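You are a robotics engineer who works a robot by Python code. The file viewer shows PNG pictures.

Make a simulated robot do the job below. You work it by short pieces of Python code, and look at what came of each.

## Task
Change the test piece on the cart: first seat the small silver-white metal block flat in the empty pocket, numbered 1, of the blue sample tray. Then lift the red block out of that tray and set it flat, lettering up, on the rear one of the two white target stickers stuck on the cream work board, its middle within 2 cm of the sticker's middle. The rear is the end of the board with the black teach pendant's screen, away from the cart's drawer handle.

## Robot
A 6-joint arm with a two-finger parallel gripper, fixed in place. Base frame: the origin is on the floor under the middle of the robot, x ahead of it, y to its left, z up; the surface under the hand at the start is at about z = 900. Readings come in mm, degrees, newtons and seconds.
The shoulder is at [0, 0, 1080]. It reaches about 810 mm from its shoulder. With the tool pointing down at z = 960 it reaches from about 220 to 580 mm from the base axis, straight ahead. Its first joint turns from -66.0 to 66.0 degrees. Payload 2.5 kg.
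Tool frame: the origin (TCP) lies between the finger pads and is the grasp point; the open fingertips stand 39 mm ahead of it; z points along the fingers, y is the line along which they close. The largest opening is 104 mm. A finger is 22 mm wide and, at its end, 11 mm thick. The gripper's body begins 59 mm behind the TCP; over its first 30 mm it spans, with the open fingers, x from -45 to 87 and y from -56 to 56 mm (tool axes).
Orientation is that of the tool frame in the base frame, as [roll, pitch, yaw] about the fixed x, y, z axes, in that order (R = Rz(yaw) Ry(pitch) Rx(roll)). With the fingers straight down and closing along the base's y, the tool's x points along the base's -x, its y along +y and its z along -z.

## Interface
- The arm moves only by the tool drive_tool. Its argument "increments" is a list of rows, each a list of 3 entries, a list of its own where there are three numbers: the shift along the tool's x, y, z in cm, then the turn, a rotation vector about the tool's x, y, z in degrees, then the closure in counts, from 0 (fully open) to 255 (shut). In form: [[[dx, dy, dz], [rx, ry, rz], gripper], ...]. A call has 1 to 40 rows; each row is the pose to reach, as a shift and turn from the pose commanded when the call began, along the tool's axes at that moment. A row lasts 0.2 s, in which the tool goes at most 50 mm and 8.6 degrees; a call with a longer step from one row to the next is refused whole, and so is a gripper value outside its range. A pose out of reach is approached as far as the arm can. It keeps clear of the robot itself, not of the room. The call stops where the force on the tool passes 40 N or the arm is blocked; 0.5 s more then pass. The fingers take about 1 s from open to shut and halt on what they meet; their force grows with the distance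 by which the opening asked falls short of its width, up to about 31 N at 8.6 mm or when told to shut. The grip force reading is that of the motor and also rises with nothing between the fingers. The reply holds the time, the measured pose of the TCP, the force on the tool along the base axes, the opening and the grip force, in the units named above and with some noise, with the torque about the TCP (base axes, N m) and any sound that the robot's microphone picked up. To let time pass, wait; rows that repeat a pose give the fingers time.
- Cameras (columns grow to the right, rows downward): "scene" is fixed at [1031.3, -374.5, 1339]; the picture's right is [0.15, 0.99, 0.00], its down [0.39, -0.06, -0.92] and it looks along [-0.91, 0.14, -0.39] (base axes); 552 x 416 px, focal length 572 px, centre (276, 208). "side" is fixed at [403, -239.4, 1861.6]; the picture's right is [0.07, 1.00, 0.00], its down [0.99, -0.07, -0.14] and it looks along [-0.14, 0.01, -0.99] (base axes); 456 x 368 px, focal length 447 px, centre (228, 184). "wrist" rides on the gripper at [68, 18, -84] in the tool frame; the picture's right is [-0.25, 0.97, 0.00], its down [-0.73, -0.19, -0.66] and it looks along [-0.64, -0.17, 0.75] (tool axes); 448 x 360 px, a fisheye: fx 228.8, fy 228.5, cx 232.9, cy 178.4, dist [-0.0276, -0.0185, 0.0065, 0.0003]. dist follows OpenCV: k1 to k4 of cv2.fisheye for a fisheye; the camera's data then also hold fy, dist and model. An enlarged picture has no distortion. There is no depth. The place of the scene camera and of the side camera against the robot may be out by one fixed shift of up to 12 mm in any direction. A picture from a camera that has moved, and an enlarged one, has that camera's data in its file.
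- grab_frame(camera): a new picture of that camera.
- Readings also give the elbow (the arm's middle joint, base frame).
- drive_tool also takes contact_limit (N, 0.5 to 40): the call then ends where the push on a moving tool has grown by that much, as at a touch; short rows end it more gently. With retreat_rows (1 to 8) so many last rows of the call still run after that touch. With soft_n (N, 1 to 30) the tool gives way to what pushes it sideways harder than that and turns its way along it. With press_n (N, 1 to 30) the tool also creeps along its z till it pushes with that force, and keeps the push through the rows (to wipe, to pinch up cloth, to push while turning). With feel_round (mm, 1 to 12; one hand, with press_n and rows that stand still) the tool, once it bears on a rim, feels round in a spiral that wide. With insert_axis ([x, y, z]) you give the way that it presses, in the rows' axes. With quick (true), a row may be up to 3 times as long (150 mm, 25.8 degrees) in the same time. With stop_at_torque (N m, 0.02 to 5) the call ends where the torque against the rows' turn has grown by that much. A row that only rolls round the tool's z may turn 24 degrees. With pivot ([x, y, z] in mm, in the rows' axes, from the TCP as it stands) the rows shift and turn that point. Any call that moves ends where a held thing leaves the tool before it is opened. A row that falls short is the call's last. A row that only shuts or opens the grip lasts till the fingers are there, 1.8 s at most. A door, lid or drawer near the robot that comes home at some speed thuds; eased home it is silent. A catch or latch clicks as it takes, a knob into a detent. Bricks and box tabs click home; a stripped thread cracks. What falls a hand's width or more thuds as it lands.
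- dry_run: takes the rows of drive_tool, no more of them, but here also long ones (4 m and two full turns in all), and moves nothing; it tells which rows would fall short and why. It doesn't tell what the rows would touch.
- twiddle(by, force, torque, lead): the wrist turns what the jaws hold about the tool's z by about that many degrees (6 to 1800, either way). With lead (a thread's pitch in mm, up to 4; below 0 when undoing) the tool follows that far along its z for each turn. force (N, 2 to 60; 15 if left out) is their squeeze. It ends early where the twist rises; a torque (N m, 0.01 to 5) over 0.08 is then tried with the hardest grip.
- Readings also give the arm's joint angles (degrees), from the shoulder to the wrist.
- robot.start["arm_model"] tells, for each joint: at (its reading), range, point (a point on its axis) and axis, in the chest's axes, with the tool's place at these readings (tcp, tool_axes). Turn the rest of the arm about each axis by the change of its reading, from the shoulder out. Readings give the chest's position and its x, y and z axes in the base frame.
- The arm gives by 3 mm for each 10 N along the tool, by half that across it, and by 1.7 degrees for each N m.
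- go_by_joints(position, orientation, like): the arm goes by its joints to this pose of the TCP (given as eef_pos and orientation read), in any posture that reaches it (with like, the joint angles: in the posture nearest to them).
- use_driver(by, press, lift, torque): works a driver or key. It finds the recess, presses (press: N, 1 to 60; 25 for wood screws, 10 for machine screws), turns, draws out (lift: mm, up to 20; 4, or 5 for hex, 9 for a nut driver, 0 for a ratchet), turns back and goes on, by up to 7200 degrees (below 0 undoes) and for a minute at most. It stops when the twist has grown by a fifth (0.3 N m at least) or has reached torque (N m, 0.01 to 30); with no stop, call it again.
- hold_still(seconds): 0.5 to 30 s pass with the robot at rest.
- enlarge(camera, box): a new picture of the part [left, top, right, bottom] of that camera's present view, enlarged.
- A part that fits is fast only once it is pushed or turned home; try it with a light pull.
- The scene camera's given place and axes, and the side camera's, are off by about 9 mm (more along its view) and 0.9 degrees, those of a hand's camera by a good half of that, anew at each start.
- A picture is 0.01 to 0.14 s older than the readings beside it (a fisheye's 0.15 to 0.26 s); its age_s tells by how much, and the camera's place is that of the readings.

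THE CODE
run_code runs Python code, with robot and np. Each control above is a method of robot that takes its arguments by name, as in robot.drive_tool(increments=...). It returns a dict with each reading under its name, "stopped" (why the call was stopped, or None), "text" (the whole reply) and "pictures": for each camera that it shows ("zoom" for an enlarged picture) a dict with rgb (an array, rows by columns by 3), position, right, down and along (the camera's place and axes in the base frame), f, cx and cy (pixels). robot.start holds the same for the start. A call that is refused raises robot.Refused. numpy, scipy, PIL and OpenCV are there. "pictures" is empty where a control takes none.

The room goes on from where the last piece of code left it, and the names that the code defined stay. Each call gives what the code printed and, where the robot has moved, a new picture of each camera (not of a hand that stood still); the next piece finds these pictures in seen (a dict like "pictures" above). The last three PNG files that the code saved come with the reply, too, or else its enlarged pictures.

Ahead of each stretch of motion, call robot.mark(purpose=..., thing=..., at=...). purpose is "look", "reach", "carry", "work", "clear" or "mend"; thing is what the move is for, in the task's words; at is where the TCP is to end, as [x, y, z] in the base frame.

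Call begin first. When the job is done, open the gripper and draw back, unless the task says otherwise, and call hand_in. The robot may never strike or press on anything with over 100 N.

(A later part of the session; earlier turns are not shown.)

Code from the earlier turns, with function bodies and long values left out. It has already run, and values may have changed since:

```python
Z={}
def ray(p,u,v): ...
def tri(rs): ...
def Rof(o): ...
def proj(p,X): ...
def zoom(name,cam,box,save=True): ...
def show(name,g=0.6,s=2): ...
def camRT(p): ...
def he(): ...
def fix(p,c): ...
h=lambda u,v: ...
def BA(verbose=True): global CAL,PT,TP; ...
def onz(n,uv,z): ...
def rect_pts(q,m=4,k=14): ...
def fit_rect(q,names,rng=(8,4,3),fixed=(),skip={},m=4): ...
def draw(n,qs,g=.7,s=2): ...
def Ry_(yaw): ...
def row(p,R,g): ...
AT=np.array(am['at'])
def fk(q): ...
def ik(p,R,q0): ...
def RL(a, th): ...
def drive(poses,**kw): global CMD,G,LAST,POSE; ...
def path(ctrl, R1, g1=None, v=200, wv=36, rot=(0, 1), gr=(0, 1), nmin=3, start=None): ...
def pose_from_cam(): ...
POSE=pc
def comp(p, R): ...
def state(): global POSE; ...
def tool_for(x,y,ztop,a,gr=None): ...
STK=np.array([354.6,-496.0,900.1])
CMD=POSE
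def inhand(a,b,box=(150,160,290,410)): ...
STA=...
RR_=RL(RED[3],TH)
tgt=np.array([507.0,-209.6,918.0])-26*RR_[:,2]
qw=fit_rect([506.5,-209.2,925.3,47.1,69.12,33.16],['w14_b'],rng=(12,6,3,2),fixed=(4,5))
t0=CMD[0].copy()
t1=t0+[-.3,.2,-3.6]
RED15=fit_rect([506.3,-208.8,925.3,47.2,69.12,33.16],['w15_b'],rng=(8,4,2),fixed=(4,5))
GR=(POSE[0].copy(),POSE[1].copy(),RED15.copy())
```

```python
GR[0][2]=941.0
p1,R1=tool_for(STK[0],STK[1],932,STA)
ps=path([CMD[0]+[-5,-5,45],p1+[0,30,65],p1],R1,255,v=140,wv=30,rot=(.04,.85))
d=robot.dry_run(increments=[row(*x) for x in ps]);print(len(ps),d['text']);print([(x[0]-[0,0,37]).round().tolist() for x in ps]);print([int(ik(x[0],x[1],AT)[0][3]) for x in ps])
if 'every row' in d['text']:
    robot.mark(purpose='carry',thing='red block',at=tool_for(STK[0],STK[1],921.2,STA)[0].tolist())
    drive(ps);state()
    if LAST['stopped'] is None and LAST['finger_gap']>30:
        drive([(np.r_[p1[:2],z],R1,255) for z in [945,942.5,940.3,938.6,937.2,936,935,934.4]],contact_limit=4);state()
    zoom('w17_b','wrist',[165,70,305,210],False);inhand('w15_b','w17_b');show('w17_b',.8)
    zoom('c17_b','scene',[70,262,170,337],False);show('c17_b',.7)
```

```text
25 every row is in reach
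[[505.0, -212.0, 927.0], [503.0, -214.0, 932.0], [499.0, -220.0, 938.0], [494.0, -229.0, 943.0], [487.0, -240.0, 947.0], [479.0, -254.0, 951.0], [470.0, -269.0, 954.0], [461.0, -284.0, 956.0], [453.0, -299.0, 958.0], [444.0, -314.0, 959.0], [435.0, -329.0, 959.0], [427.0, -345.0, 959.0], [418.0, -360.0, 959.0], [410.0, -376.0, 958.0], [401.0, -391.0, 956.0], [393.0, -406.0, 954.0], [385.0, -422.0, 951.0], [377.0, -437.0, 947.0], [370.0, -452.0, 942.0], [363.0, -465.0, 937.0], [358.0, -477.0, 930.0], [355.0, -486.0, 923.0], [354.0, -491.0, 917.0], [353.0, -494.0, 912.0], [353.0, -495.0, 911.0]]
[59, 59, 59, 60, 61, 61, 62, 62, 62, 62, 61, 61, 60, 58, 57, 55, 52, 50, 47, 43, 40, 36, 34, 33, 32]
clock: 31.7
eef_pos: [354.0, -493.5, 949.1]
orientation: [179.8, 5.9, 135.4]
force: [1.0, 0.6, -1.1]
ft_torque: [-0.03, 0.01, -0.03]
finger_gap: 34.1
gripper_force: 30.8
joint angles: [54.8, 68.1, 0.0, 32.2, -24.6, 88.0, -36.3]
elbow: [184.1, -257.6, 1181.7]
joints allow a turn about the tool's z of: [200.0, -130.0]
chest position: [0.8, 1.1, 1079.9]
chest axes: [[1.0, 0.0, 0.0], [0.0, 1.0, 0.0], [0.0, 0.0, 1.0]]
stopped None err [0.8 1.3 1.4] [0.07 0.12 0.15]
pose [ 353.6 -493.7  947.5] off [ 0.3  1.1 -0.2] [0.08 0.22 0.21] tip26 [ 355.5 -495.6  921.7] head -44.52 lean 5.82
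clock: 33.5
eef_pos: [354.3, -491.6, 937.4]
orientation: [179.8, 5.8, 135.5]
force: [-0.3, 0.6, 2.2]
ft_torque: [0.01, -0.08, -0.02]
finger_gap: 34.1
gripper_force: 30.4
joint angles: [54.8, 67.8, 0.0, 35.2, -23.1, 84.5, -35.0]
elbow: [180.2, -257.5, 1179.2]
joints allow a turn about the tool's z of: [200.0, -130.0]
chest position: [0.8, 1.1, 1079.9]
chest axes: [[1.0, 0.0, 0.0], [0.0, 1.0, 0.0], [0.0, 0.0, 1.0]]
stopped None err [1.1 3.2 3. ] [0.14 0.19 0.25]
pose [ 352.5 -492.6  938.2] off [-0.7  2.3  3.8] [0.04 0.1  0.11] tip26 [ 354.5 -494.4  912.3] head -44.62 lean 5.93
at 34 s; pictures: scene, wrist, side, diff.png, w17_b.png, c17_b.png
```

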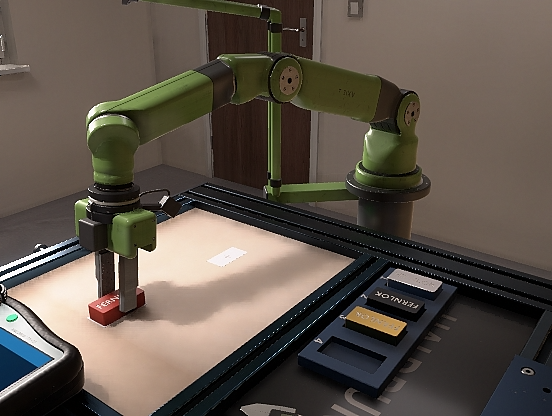

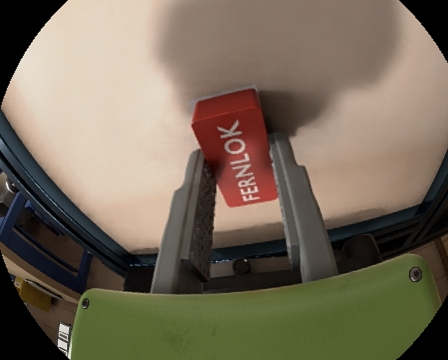

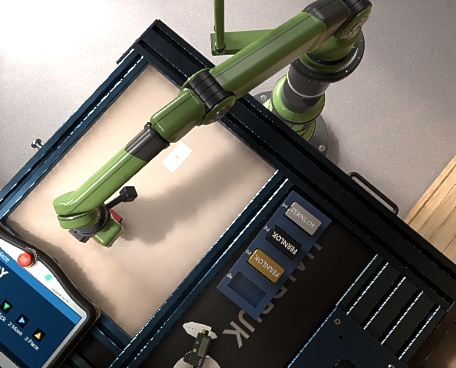

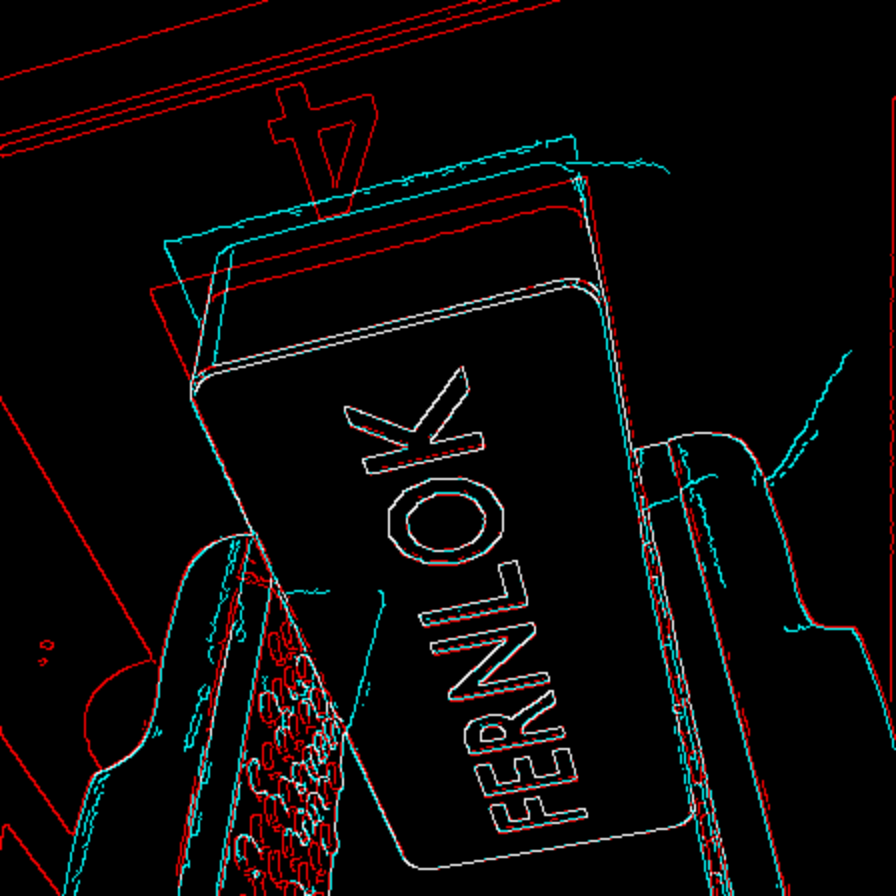

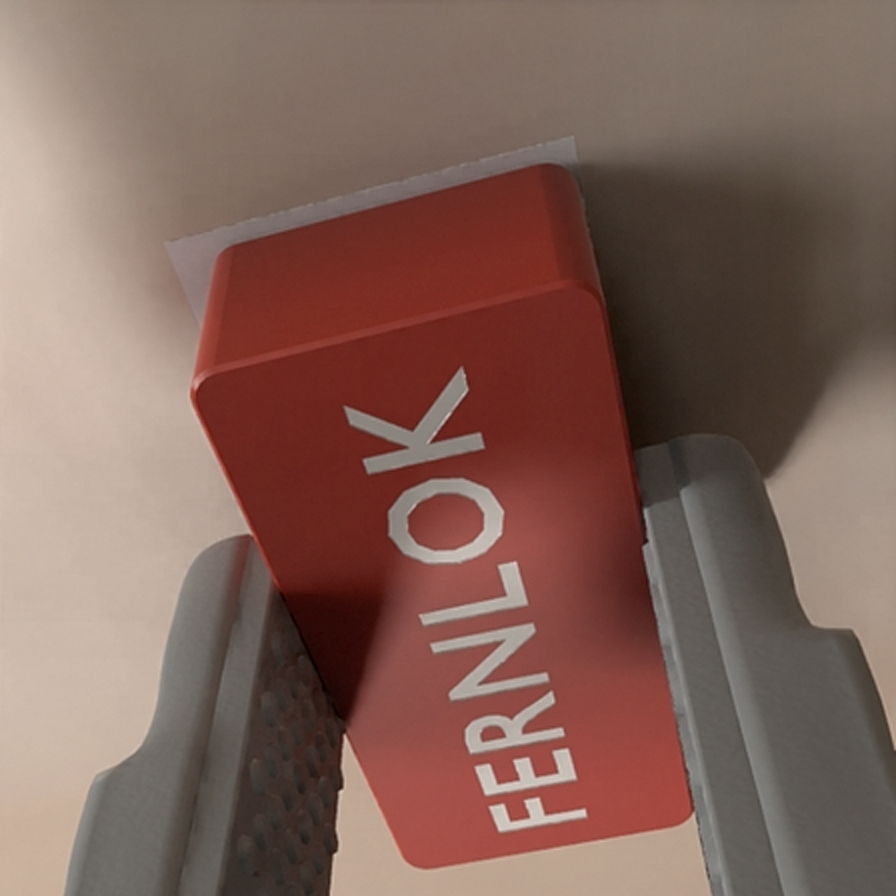

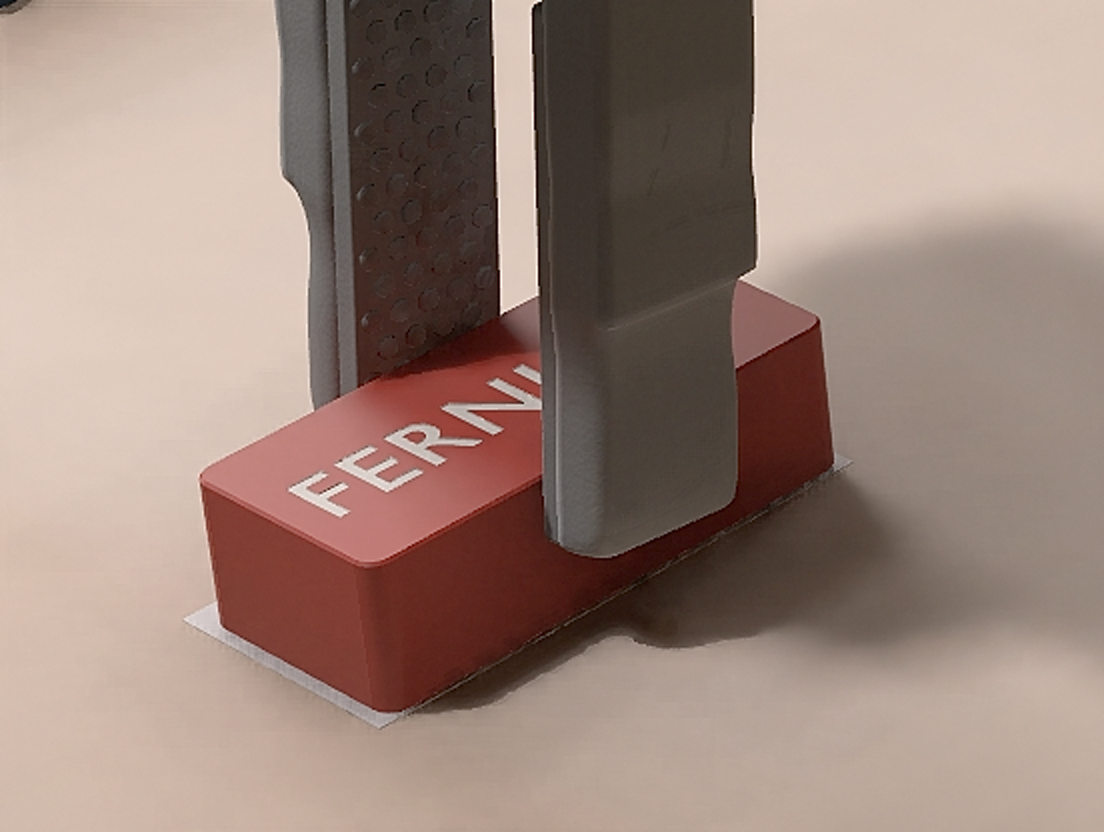

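```python
a=CMD[0]+[0,0,1.0];end=np.array([305,-390,1070.])
ps=[(a,CMD[1],130)]+path([a+[-4,4,75],end],CMD[1],0,v=150,gr=(.2,.95),start=(a,CMD[1],130))
d=robot.dry_run(increments=[row(*x) for x in ps]);print(len(ps),d['text'])
if 'every row' in d['text']:
    robot.mark(purpose='clear',thing='red block',at=end.tolist())
    drive(ps);state()
    zoom('s18_r','side',[70,195,146,256],False);zoom('c18_r','scene',[70,270,162,340],False)
    q=fit_rect([354,-494,921.1,-44.6,69.3,33.6],['s18_r','c18_r'],rng=(6,3,2));print('off sticker',np.linalg.norm(q[:2]-STK[:2]))
    zoom('s18_p','side',[260,190,340,260],False);zoom('c18_p','scene',[364,253,460,323],False)
    q=fit_rect([370.4,-82.3,925.3,47,69.3,33.6],['s18_p','c18_p'],rng=(5,3,2))
    zoom('s18_t','side',[205,185,355,320],False);zoom('c18_t','scene',[290,258,470,398],False)
    show('c18_r',.8);show('s18_t',.8);show('c18_t',.7)
```

```text
9 every row is in reach
clock: 35.8
eef_pos: [304.4, -389.0, 1072.1]
orientation: [179.9, 5.8, 135.5]
force: [1.1, 0.1, 0.2]
ft_torque: [0.01, 0.01, -0.01]
finger_gap: 104.2
gripper_force: 0.0
joint angles: [52.4, 34.2, 0.0, 74.0, -21.0, 77.9, -30.2]
elbow: [129.5, -165.0, 1337.6]
joints allow a turn about the tool's z of: [200.0, -140.0]
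chest position: [0.8, 1.1, 1079.9]
chest axes: [[1.0, 0.0, 0.0], [0.0, 1.0, 0.0], [0.0, 0.0, 1.0]]
stopped None err [-0.6  1.   2.1] [0.07 0.26 0.24]
pose [ 304.4 -389.6 1071. ] off [-0.6  0.4  1. ] [-0.01  0.2   0.2 ] tip26 [ 306.3 -391.4 1045.2] head -44.53 lean 5.89
fit [ 355.53 -495.29  921.2   -44.42   69.86   33.46] med err 0.25
off sticker 1.1668775785813728
fit [369.41 -81.38 924.75  47.15  70.15  34.17] med err 0.28
at 36 s; pictures: scene, wrist, side, c18_r.png, s18_t.png, c18_t.png
```

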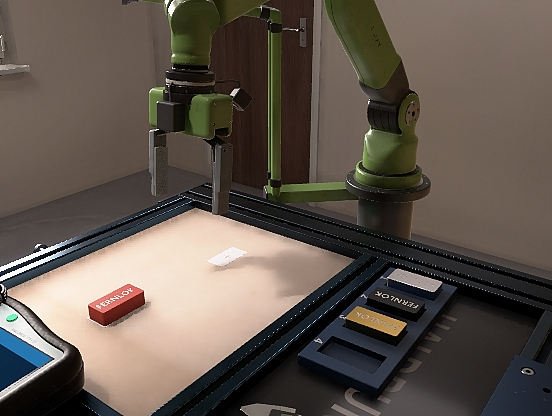

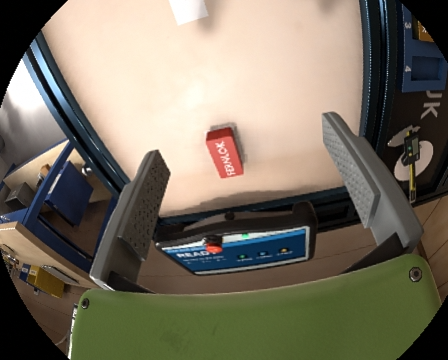

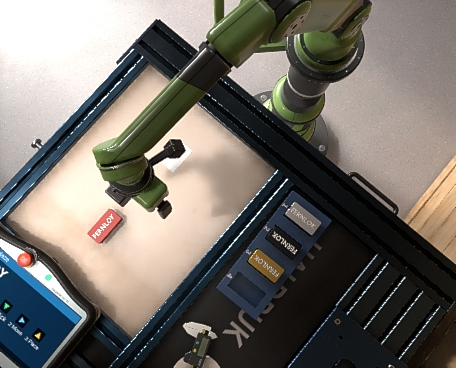

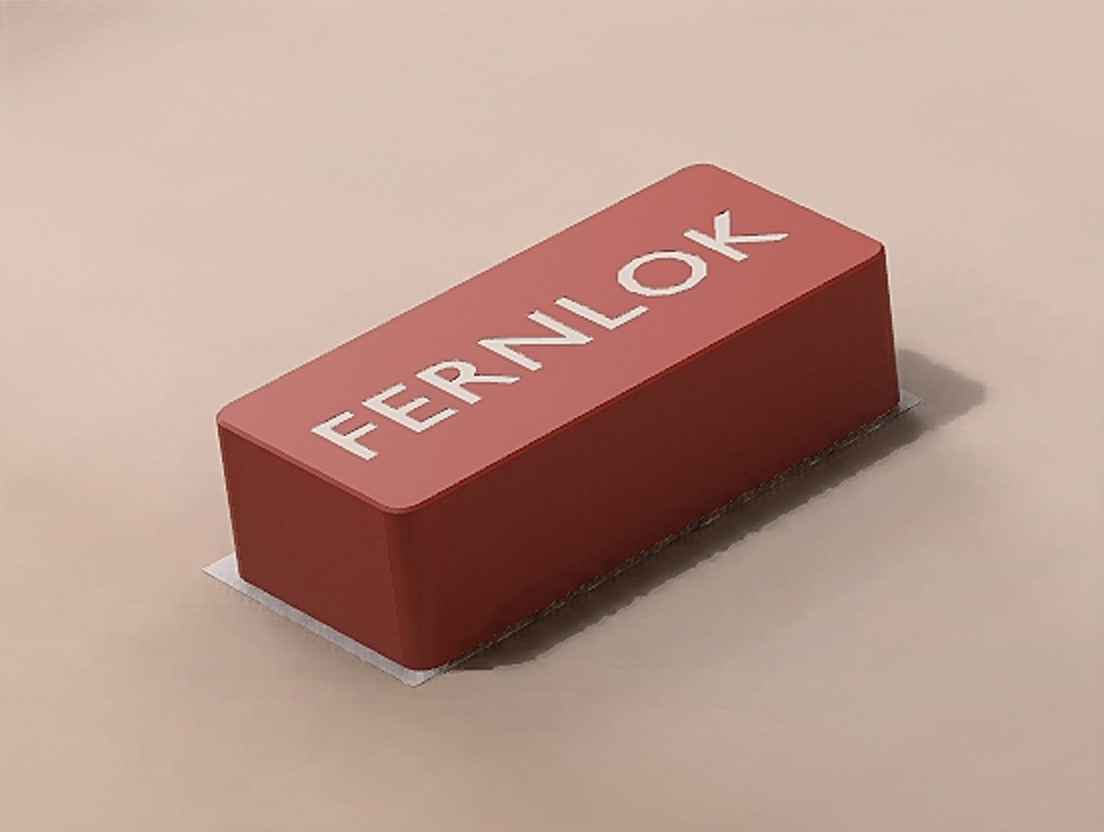

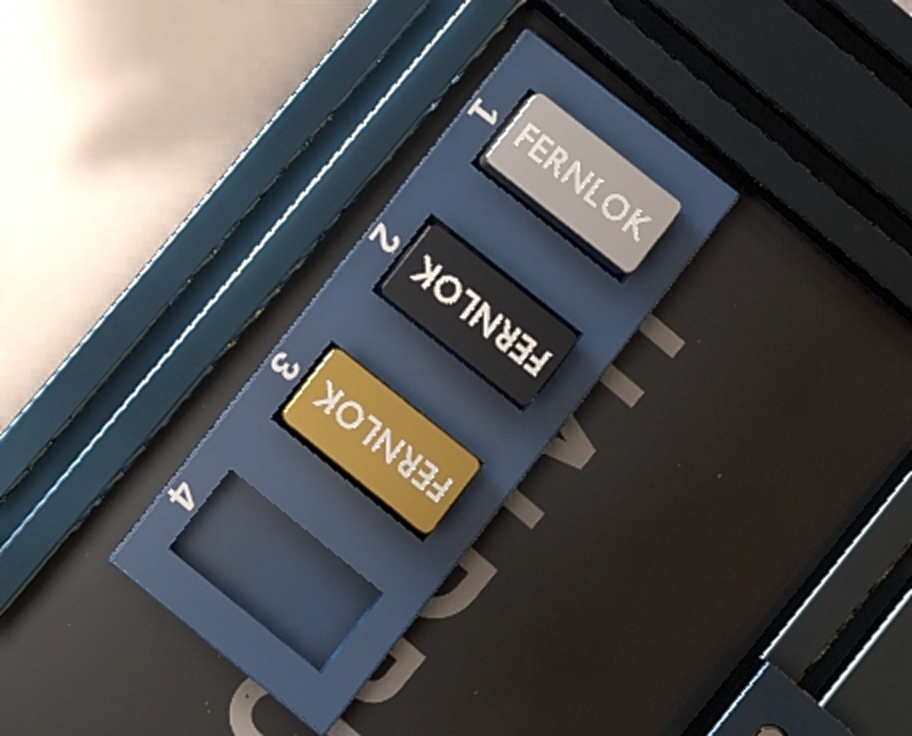

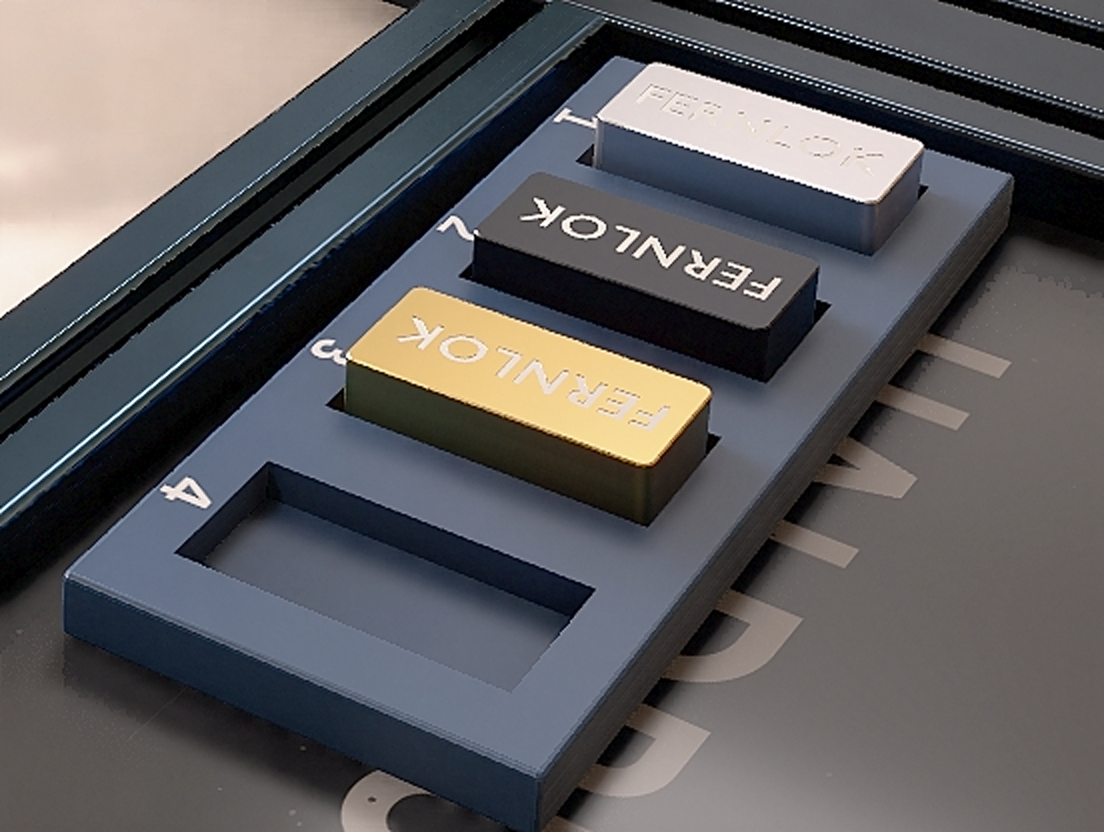

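Request:
hand_in()

```text
Handed in.
```

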